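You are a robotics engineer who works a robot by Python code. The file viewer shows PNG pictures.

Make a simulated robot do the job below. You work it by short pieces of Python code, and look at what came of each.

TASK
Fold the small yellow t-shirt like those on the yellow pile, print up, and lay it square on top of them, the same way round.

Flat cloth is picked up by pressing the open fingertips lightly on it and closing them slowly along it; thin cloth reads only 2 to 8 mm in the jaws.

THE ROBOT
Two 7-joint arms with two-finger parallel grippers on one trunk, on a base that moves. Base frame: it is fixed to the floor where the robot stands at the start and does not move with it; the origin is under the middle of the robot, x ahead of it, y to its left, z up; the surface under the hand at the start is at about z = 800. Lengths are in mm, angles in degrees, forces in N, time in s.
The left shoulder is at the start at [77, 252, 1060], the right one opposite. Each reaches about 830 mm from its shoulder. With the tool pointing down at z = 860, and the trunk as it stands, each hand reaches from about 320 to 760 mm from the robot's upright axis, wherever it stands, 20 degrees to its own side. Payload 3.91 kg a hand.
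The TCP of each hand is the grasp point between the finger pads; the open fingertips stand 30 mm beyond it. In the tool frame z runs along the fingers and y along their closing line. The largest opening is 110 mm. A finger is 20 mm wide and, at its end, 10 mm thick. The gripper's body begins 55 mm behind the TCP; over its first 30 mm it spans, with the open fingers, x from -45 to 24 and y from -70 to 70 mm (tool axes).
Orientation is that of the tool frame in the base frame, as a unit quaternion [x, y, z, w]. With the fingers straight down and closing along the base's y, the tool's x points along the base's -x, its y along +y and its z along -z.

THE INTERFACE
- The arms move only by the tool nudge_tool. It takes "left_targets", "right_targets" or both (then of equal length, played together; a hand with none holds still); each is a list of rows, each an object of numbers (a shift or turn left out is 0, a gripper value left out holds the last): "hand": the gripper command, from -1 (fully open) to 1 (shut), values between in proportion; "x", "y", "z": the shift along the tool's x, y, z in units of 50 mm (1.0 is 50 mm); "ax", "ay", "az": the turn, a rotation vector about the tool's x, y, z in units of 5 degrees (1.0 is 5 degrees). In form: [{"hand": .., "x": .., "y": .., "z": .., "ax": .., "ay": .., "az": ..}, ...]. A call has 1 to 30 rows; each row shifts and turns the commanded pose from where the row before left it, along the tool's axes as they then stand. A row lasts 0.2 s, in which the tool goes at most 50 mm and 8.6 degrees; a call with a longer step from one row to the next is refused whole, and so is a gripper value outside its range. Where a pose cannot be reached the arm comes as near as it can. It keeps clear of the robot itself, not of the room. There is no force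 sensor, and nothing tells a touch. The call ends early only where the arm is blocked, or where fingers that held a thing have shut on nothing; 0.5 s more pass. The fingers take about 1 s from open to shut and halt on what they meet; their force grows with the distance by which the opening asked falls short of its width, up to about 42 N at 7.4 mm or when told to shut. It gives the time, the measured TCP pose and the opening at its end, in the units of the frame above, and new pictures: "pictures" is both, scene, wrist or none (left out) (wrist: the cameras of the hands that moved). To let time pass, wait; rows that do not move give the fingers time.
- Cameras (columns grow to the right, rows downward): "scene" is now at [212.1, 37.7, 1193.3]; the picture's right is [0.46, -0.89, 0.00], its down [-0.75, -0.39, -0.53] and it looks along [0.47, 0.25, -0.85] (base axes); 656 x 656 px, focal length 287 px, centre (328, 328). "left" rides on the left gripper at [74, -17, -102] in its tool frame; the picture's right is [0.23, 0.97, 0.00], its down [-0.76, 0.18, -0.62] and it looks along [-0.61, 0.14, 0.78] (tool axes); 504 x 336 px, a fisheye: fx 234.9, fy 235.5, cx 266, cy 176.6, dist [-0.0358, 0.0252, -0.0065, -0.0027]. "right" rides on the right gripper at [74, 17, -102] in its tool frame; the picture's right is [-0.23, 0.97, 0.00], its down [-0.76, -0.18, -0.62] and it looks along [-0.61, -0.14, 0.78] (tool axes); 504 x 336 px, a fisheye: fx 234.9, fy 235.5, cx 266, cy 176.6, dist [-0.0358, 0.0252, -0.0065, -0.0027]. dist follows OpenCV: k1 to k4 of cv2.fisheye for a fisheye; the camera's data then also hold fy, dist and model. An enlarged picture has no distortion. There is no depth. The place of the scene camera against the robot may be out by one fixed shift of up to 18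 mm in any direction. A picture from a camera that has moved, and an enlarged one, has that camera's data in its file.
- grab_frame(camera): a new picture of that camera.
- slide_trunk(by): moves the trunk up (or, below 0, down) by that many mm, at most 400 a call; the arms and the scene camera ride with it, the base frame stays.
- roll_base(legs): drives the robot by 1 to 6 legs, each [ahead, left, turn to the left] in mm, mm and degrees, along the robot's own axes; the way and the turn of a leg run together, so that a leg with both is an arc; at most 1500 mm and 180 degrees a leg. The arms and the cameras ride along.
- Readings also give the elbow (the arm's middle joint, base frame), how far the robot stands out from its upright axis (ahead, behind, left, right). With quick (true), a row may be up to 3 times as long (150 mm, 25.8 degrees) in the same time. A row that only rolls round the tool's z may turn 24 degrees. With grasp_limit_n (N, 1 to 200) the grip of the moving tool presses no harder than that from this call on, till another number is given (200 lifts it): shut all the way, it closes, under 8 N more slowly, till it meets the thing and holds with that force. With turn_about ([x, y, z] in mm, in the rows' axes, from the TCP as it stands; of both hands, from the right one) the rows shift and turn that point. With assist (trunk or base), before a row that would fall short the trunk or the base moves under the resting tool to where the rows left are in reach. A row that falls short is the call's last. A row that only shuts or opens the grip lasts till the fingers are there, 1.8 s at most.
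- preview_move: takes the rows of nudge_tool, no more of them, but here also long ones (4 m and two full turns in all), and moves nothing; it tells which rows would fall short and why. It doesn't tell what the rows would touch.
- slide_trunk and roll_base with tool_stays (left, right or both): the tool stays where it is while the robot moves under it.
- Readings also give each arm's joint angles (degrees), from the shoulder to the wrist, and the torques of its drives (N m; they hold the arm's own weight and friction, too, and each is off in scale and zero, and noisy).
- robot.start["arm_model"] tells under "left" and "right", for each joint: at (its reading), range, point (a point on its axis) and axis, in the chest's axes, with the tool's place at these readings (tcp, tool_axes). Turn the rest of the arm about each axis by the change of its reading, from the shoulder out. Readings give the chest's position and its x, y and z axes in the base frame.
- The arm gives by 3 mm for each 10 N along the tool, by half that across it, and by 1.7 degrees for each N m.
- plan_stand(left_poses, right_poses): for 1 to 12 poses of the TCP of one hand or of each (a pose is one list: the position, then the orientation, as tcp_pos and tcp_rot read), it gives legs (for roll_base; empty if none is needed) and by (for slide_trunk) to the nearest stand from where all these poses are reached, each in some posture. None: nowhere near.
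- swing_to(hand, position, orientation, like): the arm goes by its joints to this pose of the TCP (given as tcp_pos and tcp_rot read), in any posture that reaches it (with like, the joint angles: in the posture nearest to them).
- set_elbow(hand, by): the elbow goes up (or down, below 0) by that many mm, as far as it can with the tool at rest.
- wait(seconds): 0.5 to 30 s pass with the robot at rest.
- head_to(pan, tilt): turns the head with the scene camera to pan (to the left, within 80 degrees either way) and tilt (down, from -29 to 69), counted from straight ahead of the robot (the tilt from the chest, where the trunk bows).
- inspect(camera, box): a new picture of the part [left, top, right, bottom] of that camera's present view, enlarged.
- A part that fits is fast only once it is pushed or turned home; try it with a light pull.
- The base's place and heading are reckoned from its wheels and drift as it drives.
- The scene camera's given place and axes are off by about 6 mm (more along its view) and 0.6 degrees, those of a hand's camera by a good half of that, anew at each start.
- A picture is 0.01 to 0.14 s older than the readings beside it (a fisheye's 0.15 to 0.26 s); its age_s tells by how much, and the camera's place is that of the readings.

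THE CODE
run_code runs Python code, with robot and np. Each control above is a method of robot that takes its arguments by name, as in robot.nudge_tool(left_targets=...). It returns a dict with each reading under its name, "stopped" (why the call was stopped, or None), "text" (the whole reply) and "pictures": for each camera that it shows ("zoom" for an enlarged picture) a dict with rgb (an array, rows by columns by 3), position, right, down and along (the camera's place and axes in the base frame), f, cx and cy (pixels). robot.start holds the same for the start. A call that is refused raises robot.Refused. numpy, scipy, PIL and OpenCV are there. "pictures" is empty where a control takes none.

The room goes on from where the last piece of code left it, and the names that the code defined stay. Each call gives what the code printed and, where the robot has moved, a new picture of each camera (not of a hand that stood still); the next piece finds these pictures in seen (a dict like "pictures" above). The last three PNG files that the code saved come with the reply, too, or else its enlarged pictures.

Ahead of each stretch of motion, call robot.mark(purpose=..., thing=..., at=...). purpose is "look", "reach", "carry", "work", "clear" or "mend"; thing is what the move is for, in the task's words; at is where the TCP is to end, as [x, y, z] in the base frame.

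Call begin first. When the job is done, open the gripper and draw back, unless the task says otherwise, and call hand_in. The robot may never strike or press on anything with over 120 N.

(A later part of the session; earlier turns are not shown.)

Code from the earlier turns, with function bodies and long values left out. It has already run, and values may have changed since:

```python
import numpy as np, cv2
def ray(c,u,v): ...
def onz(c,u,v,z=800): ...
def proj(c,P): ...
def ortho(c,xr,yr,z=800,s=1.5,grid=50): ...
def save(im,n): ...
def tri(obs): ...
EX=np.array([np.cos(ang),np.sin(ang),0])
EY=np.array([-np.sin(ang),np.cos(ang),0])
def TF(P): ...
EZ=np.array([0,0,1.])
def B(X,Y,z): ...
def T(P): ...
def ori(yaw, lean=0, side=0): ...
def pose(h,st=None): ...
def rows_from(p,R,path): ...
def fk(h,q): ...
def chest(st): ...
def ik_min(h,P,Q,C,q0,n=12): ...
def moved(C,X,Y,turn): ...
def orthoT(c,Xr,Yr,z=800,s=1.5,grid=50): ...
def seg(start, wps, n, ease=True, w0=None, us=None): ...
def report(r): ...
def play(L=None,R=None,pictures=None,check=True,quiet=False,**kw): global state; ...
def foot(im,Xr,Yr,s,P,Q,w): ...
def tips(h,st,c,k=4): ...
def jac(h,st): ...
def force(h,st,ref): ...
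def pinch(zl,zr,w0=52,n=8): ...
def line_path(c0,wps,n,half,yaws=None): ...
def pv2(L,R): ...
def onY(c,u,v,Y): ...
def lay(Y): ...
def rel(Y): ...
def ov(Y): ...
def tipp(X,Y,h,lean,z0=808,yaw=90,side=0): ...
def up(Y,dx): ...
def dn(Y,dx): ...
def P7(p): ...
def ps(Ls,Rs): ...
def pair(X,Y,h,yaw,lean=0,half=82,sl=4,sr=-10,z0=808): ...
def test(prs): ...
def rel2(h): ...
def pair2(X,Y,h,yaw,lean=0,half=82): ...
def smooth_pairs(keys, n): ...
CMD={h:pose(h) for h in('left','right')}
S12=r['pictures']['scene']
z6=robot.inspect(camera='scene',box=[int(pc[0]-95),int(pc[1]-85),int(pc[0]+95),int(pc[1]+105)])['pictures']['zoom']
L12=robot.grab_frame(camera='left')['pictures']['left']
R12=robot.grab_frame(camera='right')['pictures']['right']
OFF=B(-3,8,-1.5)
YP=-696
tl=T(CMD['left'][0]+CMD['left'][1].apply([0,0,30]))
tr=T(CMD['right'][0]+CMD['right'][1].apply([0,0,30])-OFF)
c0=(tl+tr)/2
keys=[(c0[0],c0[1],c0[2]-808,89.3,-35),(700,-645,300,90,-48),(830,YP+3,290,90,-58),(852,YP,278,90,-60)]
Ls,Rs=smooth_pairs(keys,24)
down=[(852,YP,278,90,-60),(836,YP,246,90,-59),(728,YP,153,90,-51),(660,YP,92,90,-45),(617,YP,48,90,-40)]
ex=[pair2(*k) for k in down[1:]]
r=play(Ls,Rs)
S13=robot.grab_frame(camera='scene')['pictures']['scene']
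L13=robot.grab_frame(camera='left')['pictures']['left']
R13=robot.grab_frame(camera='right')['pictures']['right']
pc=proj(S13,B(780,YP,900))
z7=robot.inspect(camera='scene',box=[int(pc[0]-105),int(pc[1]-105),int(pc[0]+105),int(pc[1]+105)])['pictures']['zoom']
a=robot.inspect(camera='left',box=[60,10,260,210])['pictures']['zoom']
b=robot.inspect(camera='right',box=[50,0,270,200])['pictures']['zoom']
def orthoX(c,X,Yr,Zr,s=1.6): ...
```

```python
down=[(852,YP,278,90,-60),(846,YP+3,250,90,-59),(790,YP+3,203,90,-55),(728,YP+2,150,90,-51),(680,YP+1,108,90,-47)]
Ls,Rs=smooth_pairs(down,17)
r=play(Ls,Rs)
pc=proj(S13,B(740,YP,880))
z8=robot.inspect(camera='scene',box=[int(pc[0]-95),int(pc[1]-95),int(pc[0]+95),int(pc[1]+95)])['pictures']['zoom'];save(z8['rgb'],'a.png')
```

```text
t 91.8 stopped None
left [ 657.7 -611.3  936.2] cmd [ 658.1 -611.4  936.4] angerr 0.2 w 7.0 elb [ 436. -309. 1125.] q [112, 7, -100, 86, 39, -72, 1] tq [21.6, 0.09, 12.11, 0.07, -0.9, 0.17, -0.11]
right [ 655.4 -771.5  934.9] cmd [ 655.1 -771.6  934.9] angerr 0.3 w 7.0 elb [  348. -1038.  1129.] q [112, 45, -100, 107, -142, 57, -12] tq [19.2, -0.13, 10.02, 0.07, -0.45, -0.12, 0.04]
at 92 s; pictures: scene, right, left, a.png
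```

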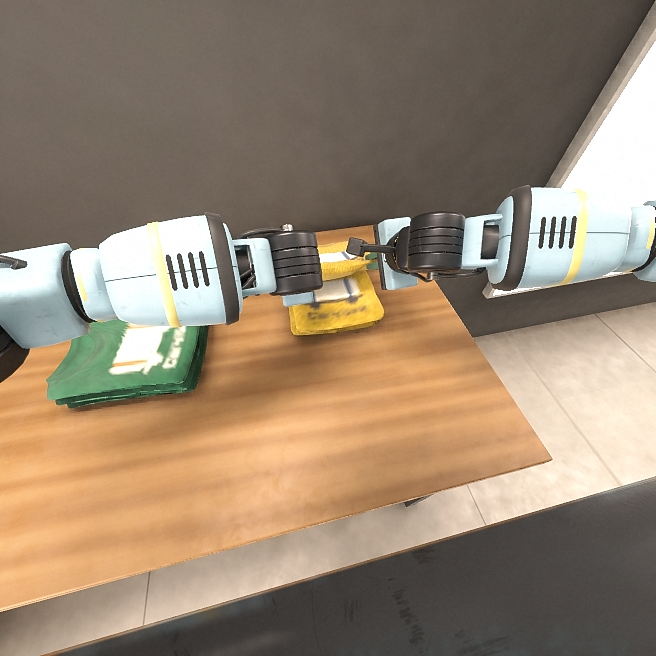

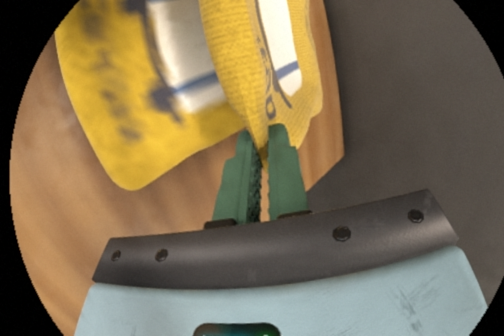

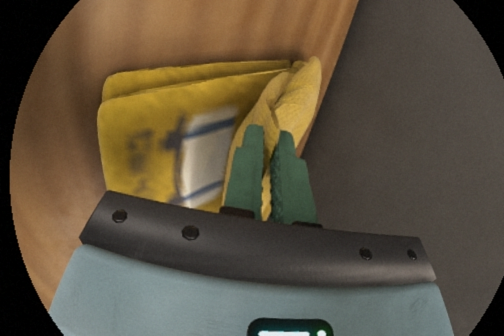

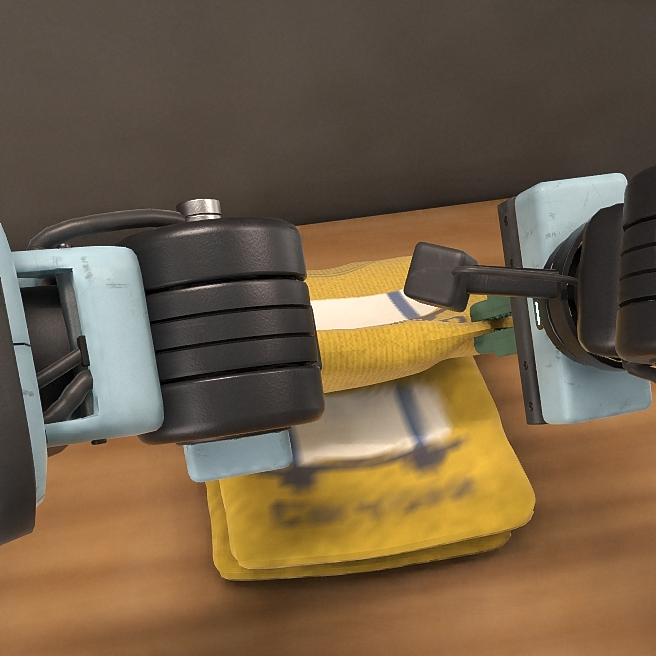

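```python
L14=seen['left'];R14=seen['right']
save(np.hstack([orthoT(c,(540,920),(-860,-540),z=836,s=1.6) for c in (z8,R14,L14)]),'b.png')
```

```text
at 92 s; pictures: b.png
```

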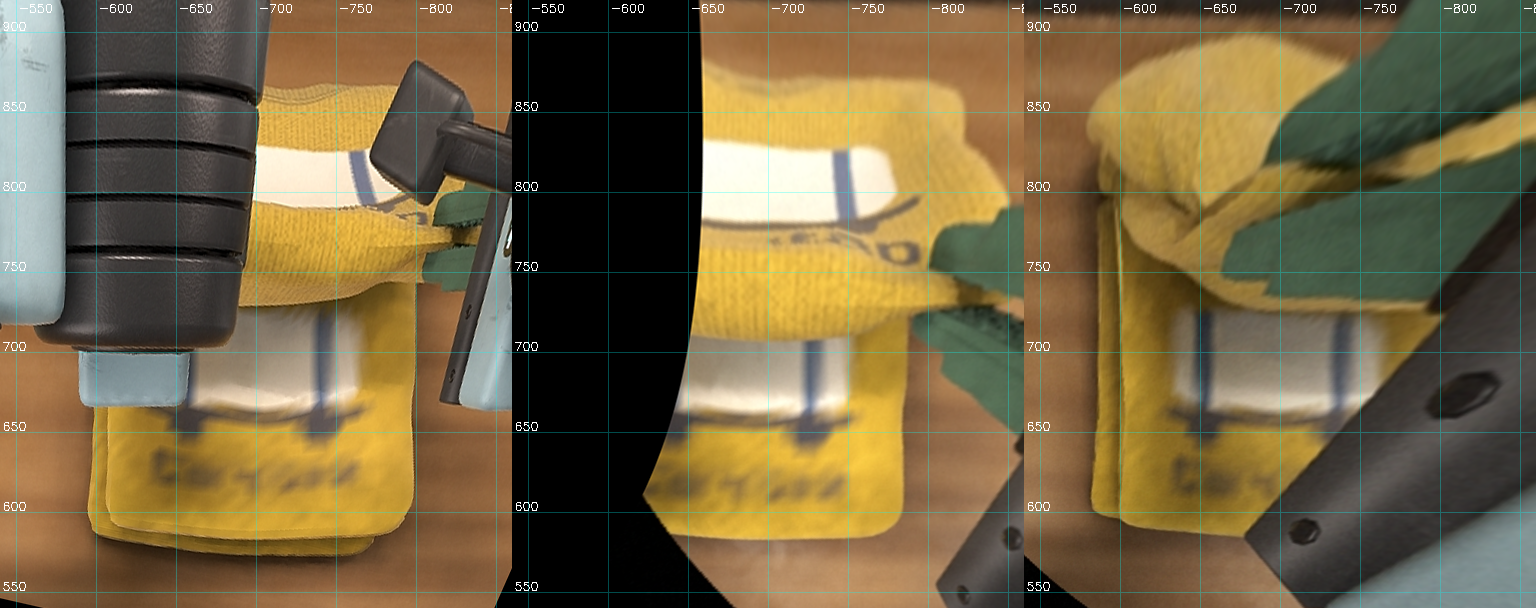

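```python
down=[(680,YP+1,108,90,-47),(640,YP,73,90,-45),(610,YP-.5,48,90,-43)]
Ls,Rs=smooth_pairs(down,9)
r=play(Ls,Rs)
L15=seen['left']
a=robot.inspect(camera='left',box=[170,20,400,250])['pictures']['zoom'];b=robot.inspect(camera='right',box=[150,0,380,230])['pictures']['zoom']
save(np.hstack([a['rgb'],b['rgb']]),'a.png')
z9=robot.inspect(camera='scene',box=[255,215,415,375])['pictures']['zoom'];save(z9['rgb'],'b.png')
```

```text
t 94.0 stopped None
left [ 589.5 -612.7  878.6] cmd [ 589.6 -612.9  877.9] angerr 0.2 w 7.1 elb [ 433. -306. 1094.] q [107, 8, -104, 95, 36, -78, 10] tq [17.96, -1.19, 10.41, 1.33, -0.16, -0.04, -0.08]
right [ 587.3 -772.5  877.2] cmd [ 586.6 -773.1  876.4] angerr 0.3 w 7.4 elb [  330. -1055.  1104.] q [106, 49, -103, 117, -150, 60, -4] tq [14.83, 0.22, 8.48, 2.35, -0.02, -0.03, 0.08]
at 94 s; pictures: scene, right, left, a.png, b.png
```

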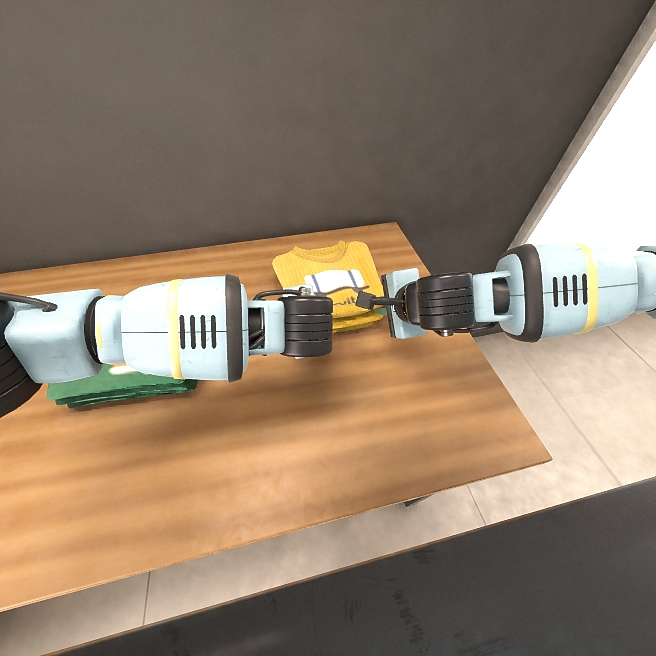

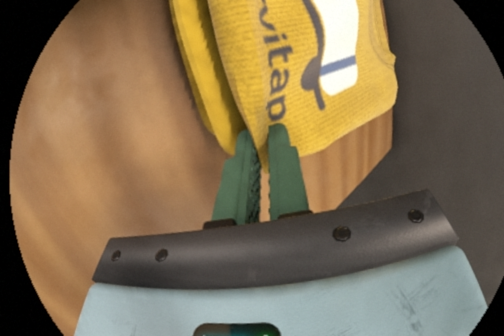

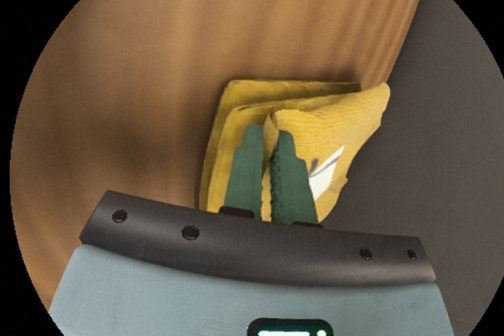

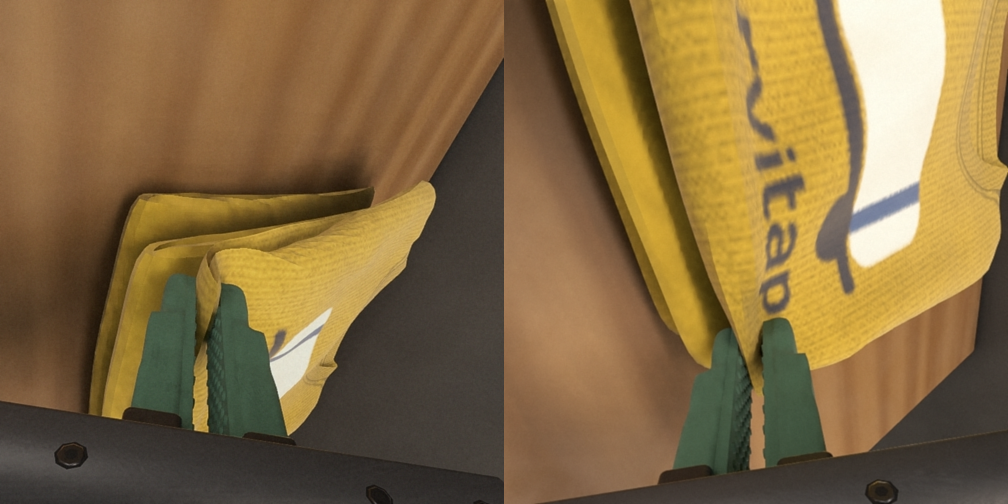

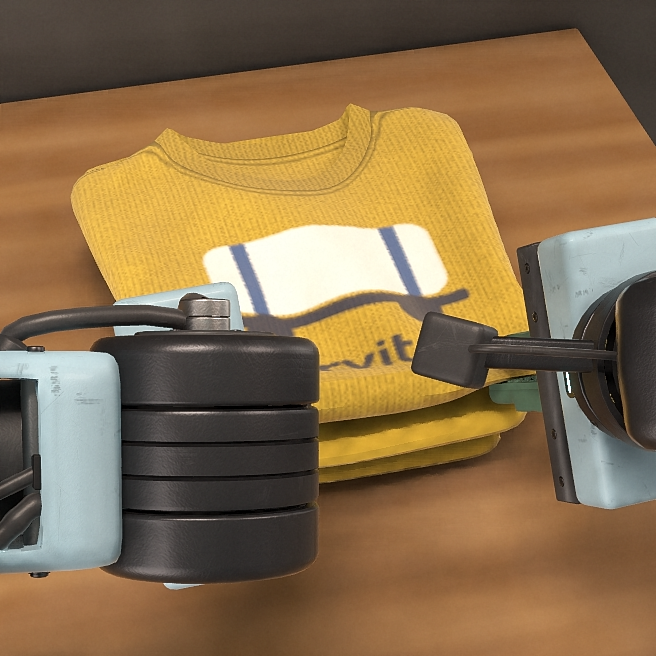

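```python
R15=seen['right'];L15=seen['left']
for n_,o_ in(('L shoulder',[(z9,78,178),(L15,386,84)]),('L collar tip',[(z9,168,128),(L15,380,122)]),('R collar tip',[(z9,352,103),(R15,395,61)]),('R shoulder',[(z9,455,120),(R15,395,103)]),('stripe R top',[(z9,384,228),(R15,356,60)]),('stripe R bot',[(z9,414,294),(R15,320,69)])):
    P,e=tri(o_);print(n_,T(P).round(),e)
save(np.hstack([orthoT(c,(540,920),(-860,-540),z=865,s=1.6) for c in (z9,R15,L15)]),'b.png')
a=robot.inspect(camera='left',box=[280,50,410,180])['pictures']['zoom'];b=robot.inspect(camera='right',box=[280,20,420,160])['pictures']['zoom']
save(np.hstack([a['rgb'],b['rgb']]),'a.png')
```

```text
L shoulder [ 825. -582.  848.] [4.0, 4.0]
L collar tip [ 850. -642.  857.] [4.1, 4.1]
R collar tip [ 835. -757.  865.] [2.3, 2.3]
R shoulder [ 790. -804.  876.] [5.5, 5.5]
stripe R top [ 705. -739.  875.] [4.3, 4.3]
stripe R bot [ 634. -734.  891.] [5.5, 5.5]
at 94 s; pictures: b.png, a.png
```

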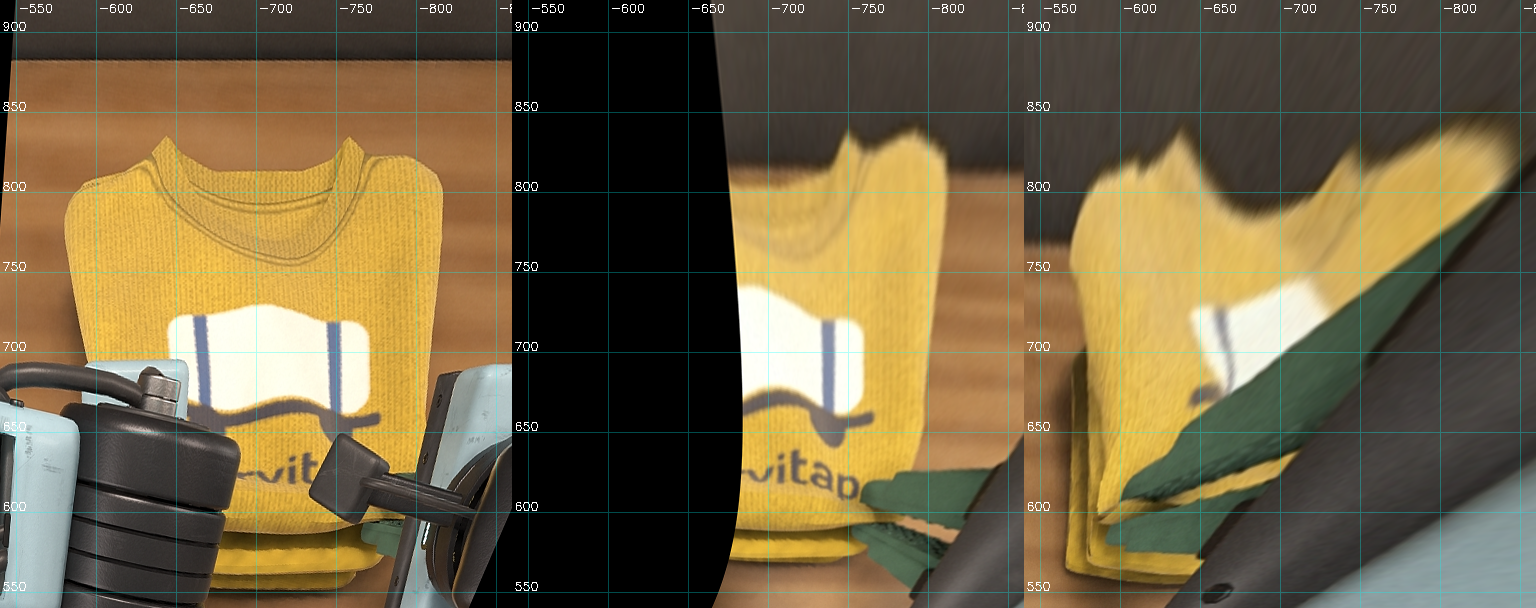

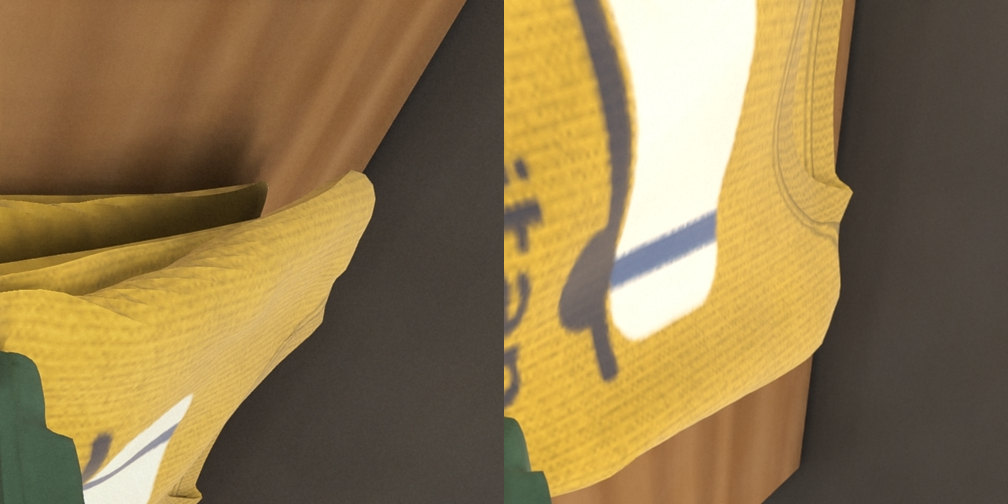

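```python
robot.mark(purpose='clear',thing='small yellow t-shirt',at=B(520,-600,950).round().tolist())
ks=[(606,48,-43,0),(604,49,-43,22),(601,51,-43,30),(598,52,-43,30),(590,53,-43,30),(577,56,-43,32),(562,62,-42,34),(548,74,-41,36),(537,92,-40,38),(530,112,-38,40)]
Ls=[];Rs=[]
for i,(X,h,l,w) in enumerate(ks):
    a_,b_=pair2(X,YP-.5,h,90,l,half=82+max(0,i-5)*14);Ls.append((*a_,w));Rs.append((*b_,w))
r=play(Ls,Rs)
z10=robot.inspect(camera='scene',box=[255,215,415,375])['pictures']['zoom'];save(z10['rgb'],'b.png')
L16=robot.grab_frame(camera='left')['pictures']['left'];R16=robot.grab_frame(camera='right')['pictures']['right']
```

```text
t 96.6 stopped None
left [ 511.2 -556.6  943.9] cmd [ 511.6 -556.9  943.6] angerr 0.3 w 41.0 elb [ 429. -242. 1136.] q [114, 19, -99, 120, 46, -88, 14] tq [18.36, -0.63, 11.78, 0.63, -0.87, -0.03, -0.07]
right [ 508.9 -828.9  941.8] cmd [ 508.6 -829.1  942.1] angerr 0.1 w 38.3 elb [  252. -1116.  1140.] q [113, 66, -100, 135, -136, 65, -13] tq [12.6, 0.54, 8.64, 0.9, -0.54, -0.07, 0.09]
at 97 s; pictures: scene, right, left, b.png
```

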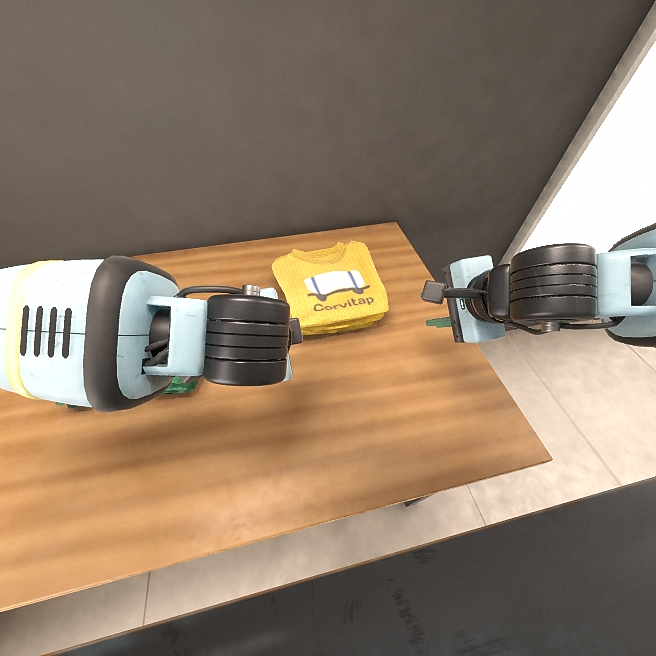

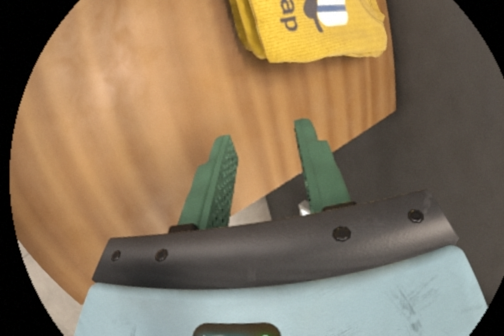

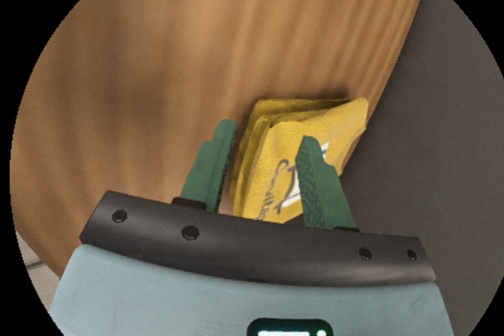

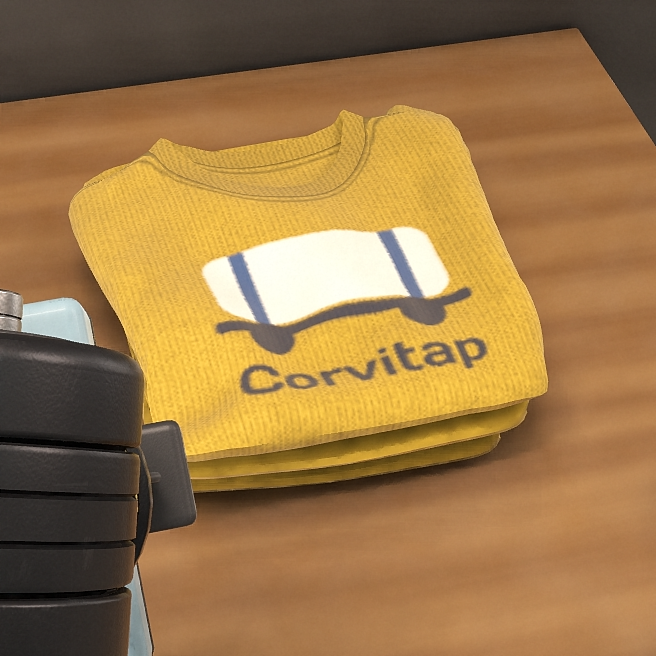

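```python
o_new=orthoT(z10,(540,900),(-860,-540),z=860,s=2.2);o_old=orthoT(z7,(540,900),(-860,-540),z=836,s=2.2)
save(np.hstack([o_new,o_old]),'b.png')
a=robot.inspect(camera='left',box=[220,80,390,250])['pictures']['zoom'];b=robot.inspect(camera='right',box=[215,0,405,100])['pictures']['zoom']
save(np.hstack([a['rgb'],b['rgb']]),'a.png')
for n_,o_ in(('L shoulder',[(z10,76,195),(L16,365,99)]),('near L corner',[(z10,150,440),(L16,272,124)]),('near R corner',[(z10,546,392),(R16,269,61)]),('R shoulder',[(z10,452,122),(R16,384,52)]),('p',[(z10,474,350),(R16,289,24)]),('C',[(z10,258,381),(L16,282,167)])):
    P,e=tri(o_);print(n_,T(P).round(),e)
```

```text
L shoulder [ 821. -581.  838.] [2.1, 2.1]
near L corner [ 605. -599.  850.] [2.6, 2.6]
near R corner [ 563. -780.  892.] [1.1, 1.1]
R shoulder [ 779. -803.  881.] [2.1, 2.1]
p [ 590. -754.  896.] [0.8, 0.8]
C [ 623. -656.  865.] [1.1, 1.1]
at 97 s; pictures: b.png, a.png
```

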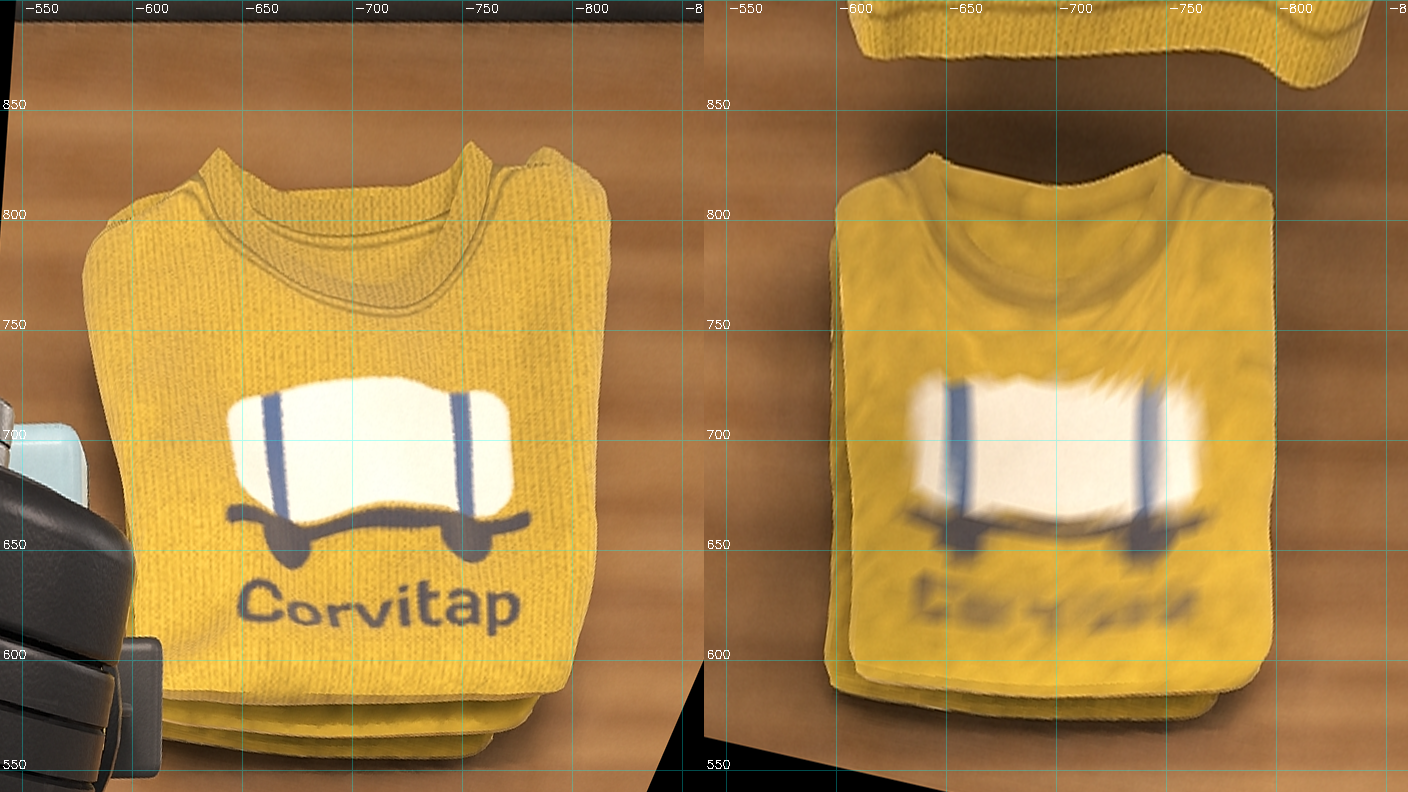

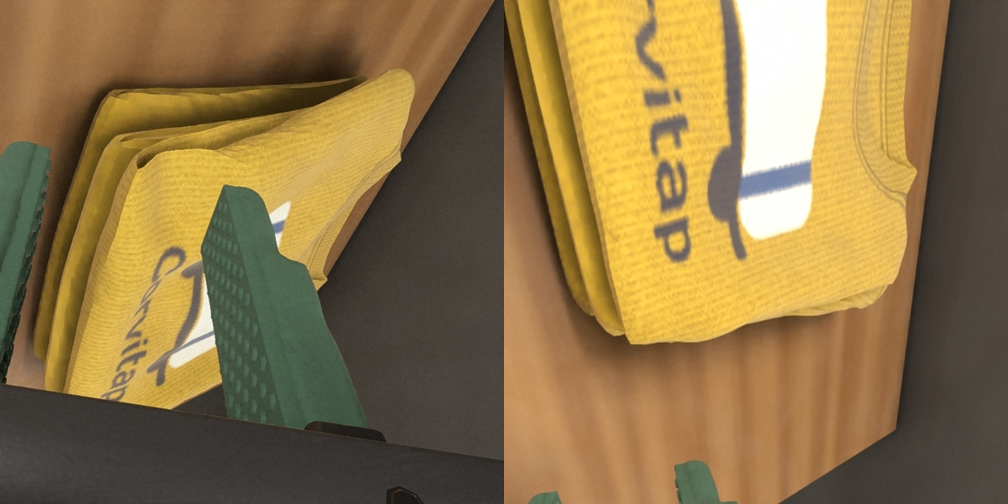

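```python
a_,b_=pair2(505,YP+15,215,90,-30,half=215)
robot.mark(purpose='clear',thing='small yellow t-shirt',at=a_[0].round().tolist())
r=play(seg(CMD['left'],[(*a_,110)],9,w0=40),seg(CMD['right'],[(*b_,110)],9,w0=40))
z11=robot.inspect(camera='scene',box=[255,215,415,375])['pictures']['zoom'];save(z11['rgb'],'a.png')
Sf=robot.grab_frame(camera='scene')['pictures']['scene']
save(np.vstack([orthoT(c,(480,900),(-900,-130),z=860,s=1.2) for c in (Sf,S12)]),'b.png')
```

```text
t 98.9 stopped None
left [ 489.2 -464.6 1049.3] cmd [ 490.  -464.4 1048.9] angerr 0.3 w 110.0 elb [ 388. -147. 1195.] q [124, 36, -86, 130, 71, -91, 2] tq [16.87, -0.76, 10.71, -0.84, -0.76, -0.01, 0.0]
right [ 487.3 -890.6 1046.6] cmd [ 487.1 -890.6 1047.4] angerr 0.4 w 110.0 elb [  192. -1140.  1175.] q [131, 77, -94, 132, -102, 74, -34] tq [11.95, -2.79, 8.64, -0.23, -0.29, -0.12, 0.07]
at 99 s; pictures: scene, right, left, a.png, b.png
```

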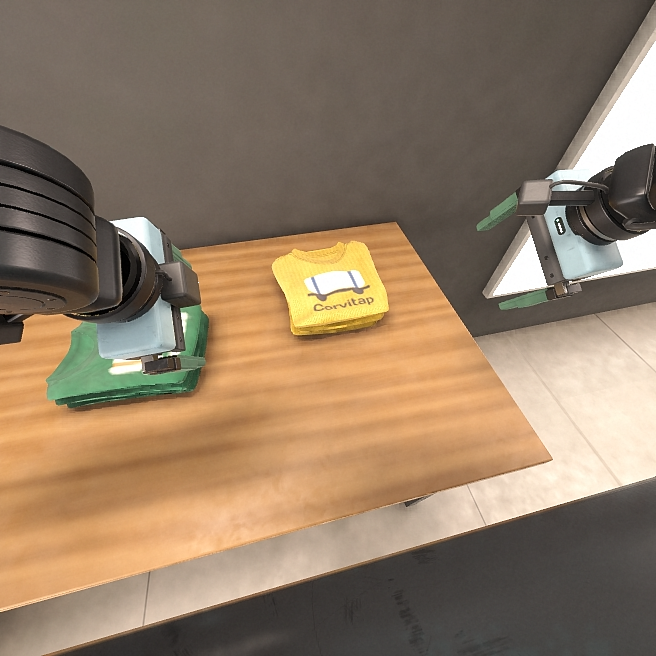

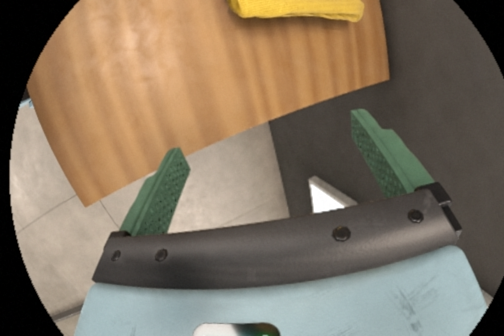

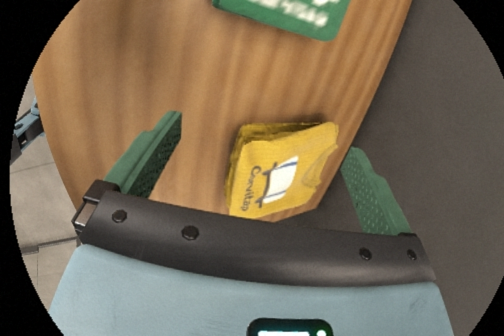

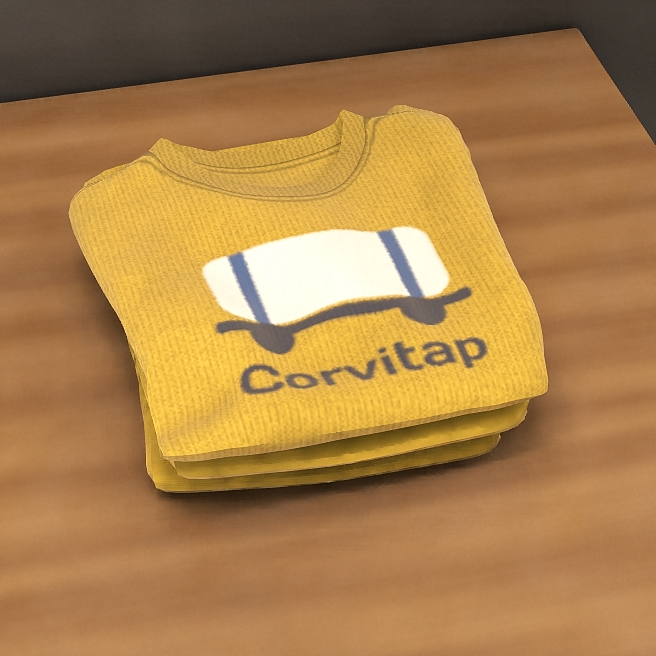

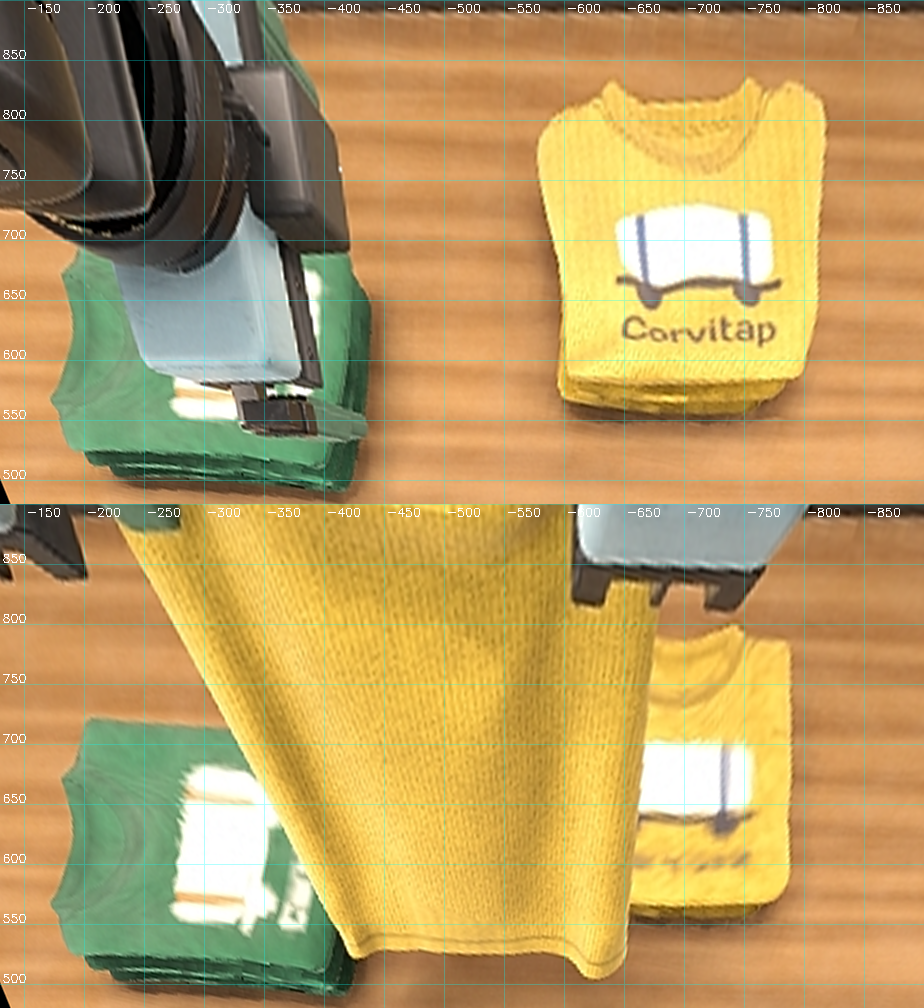

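Request:
hand_in()

```text
Handed in.
```

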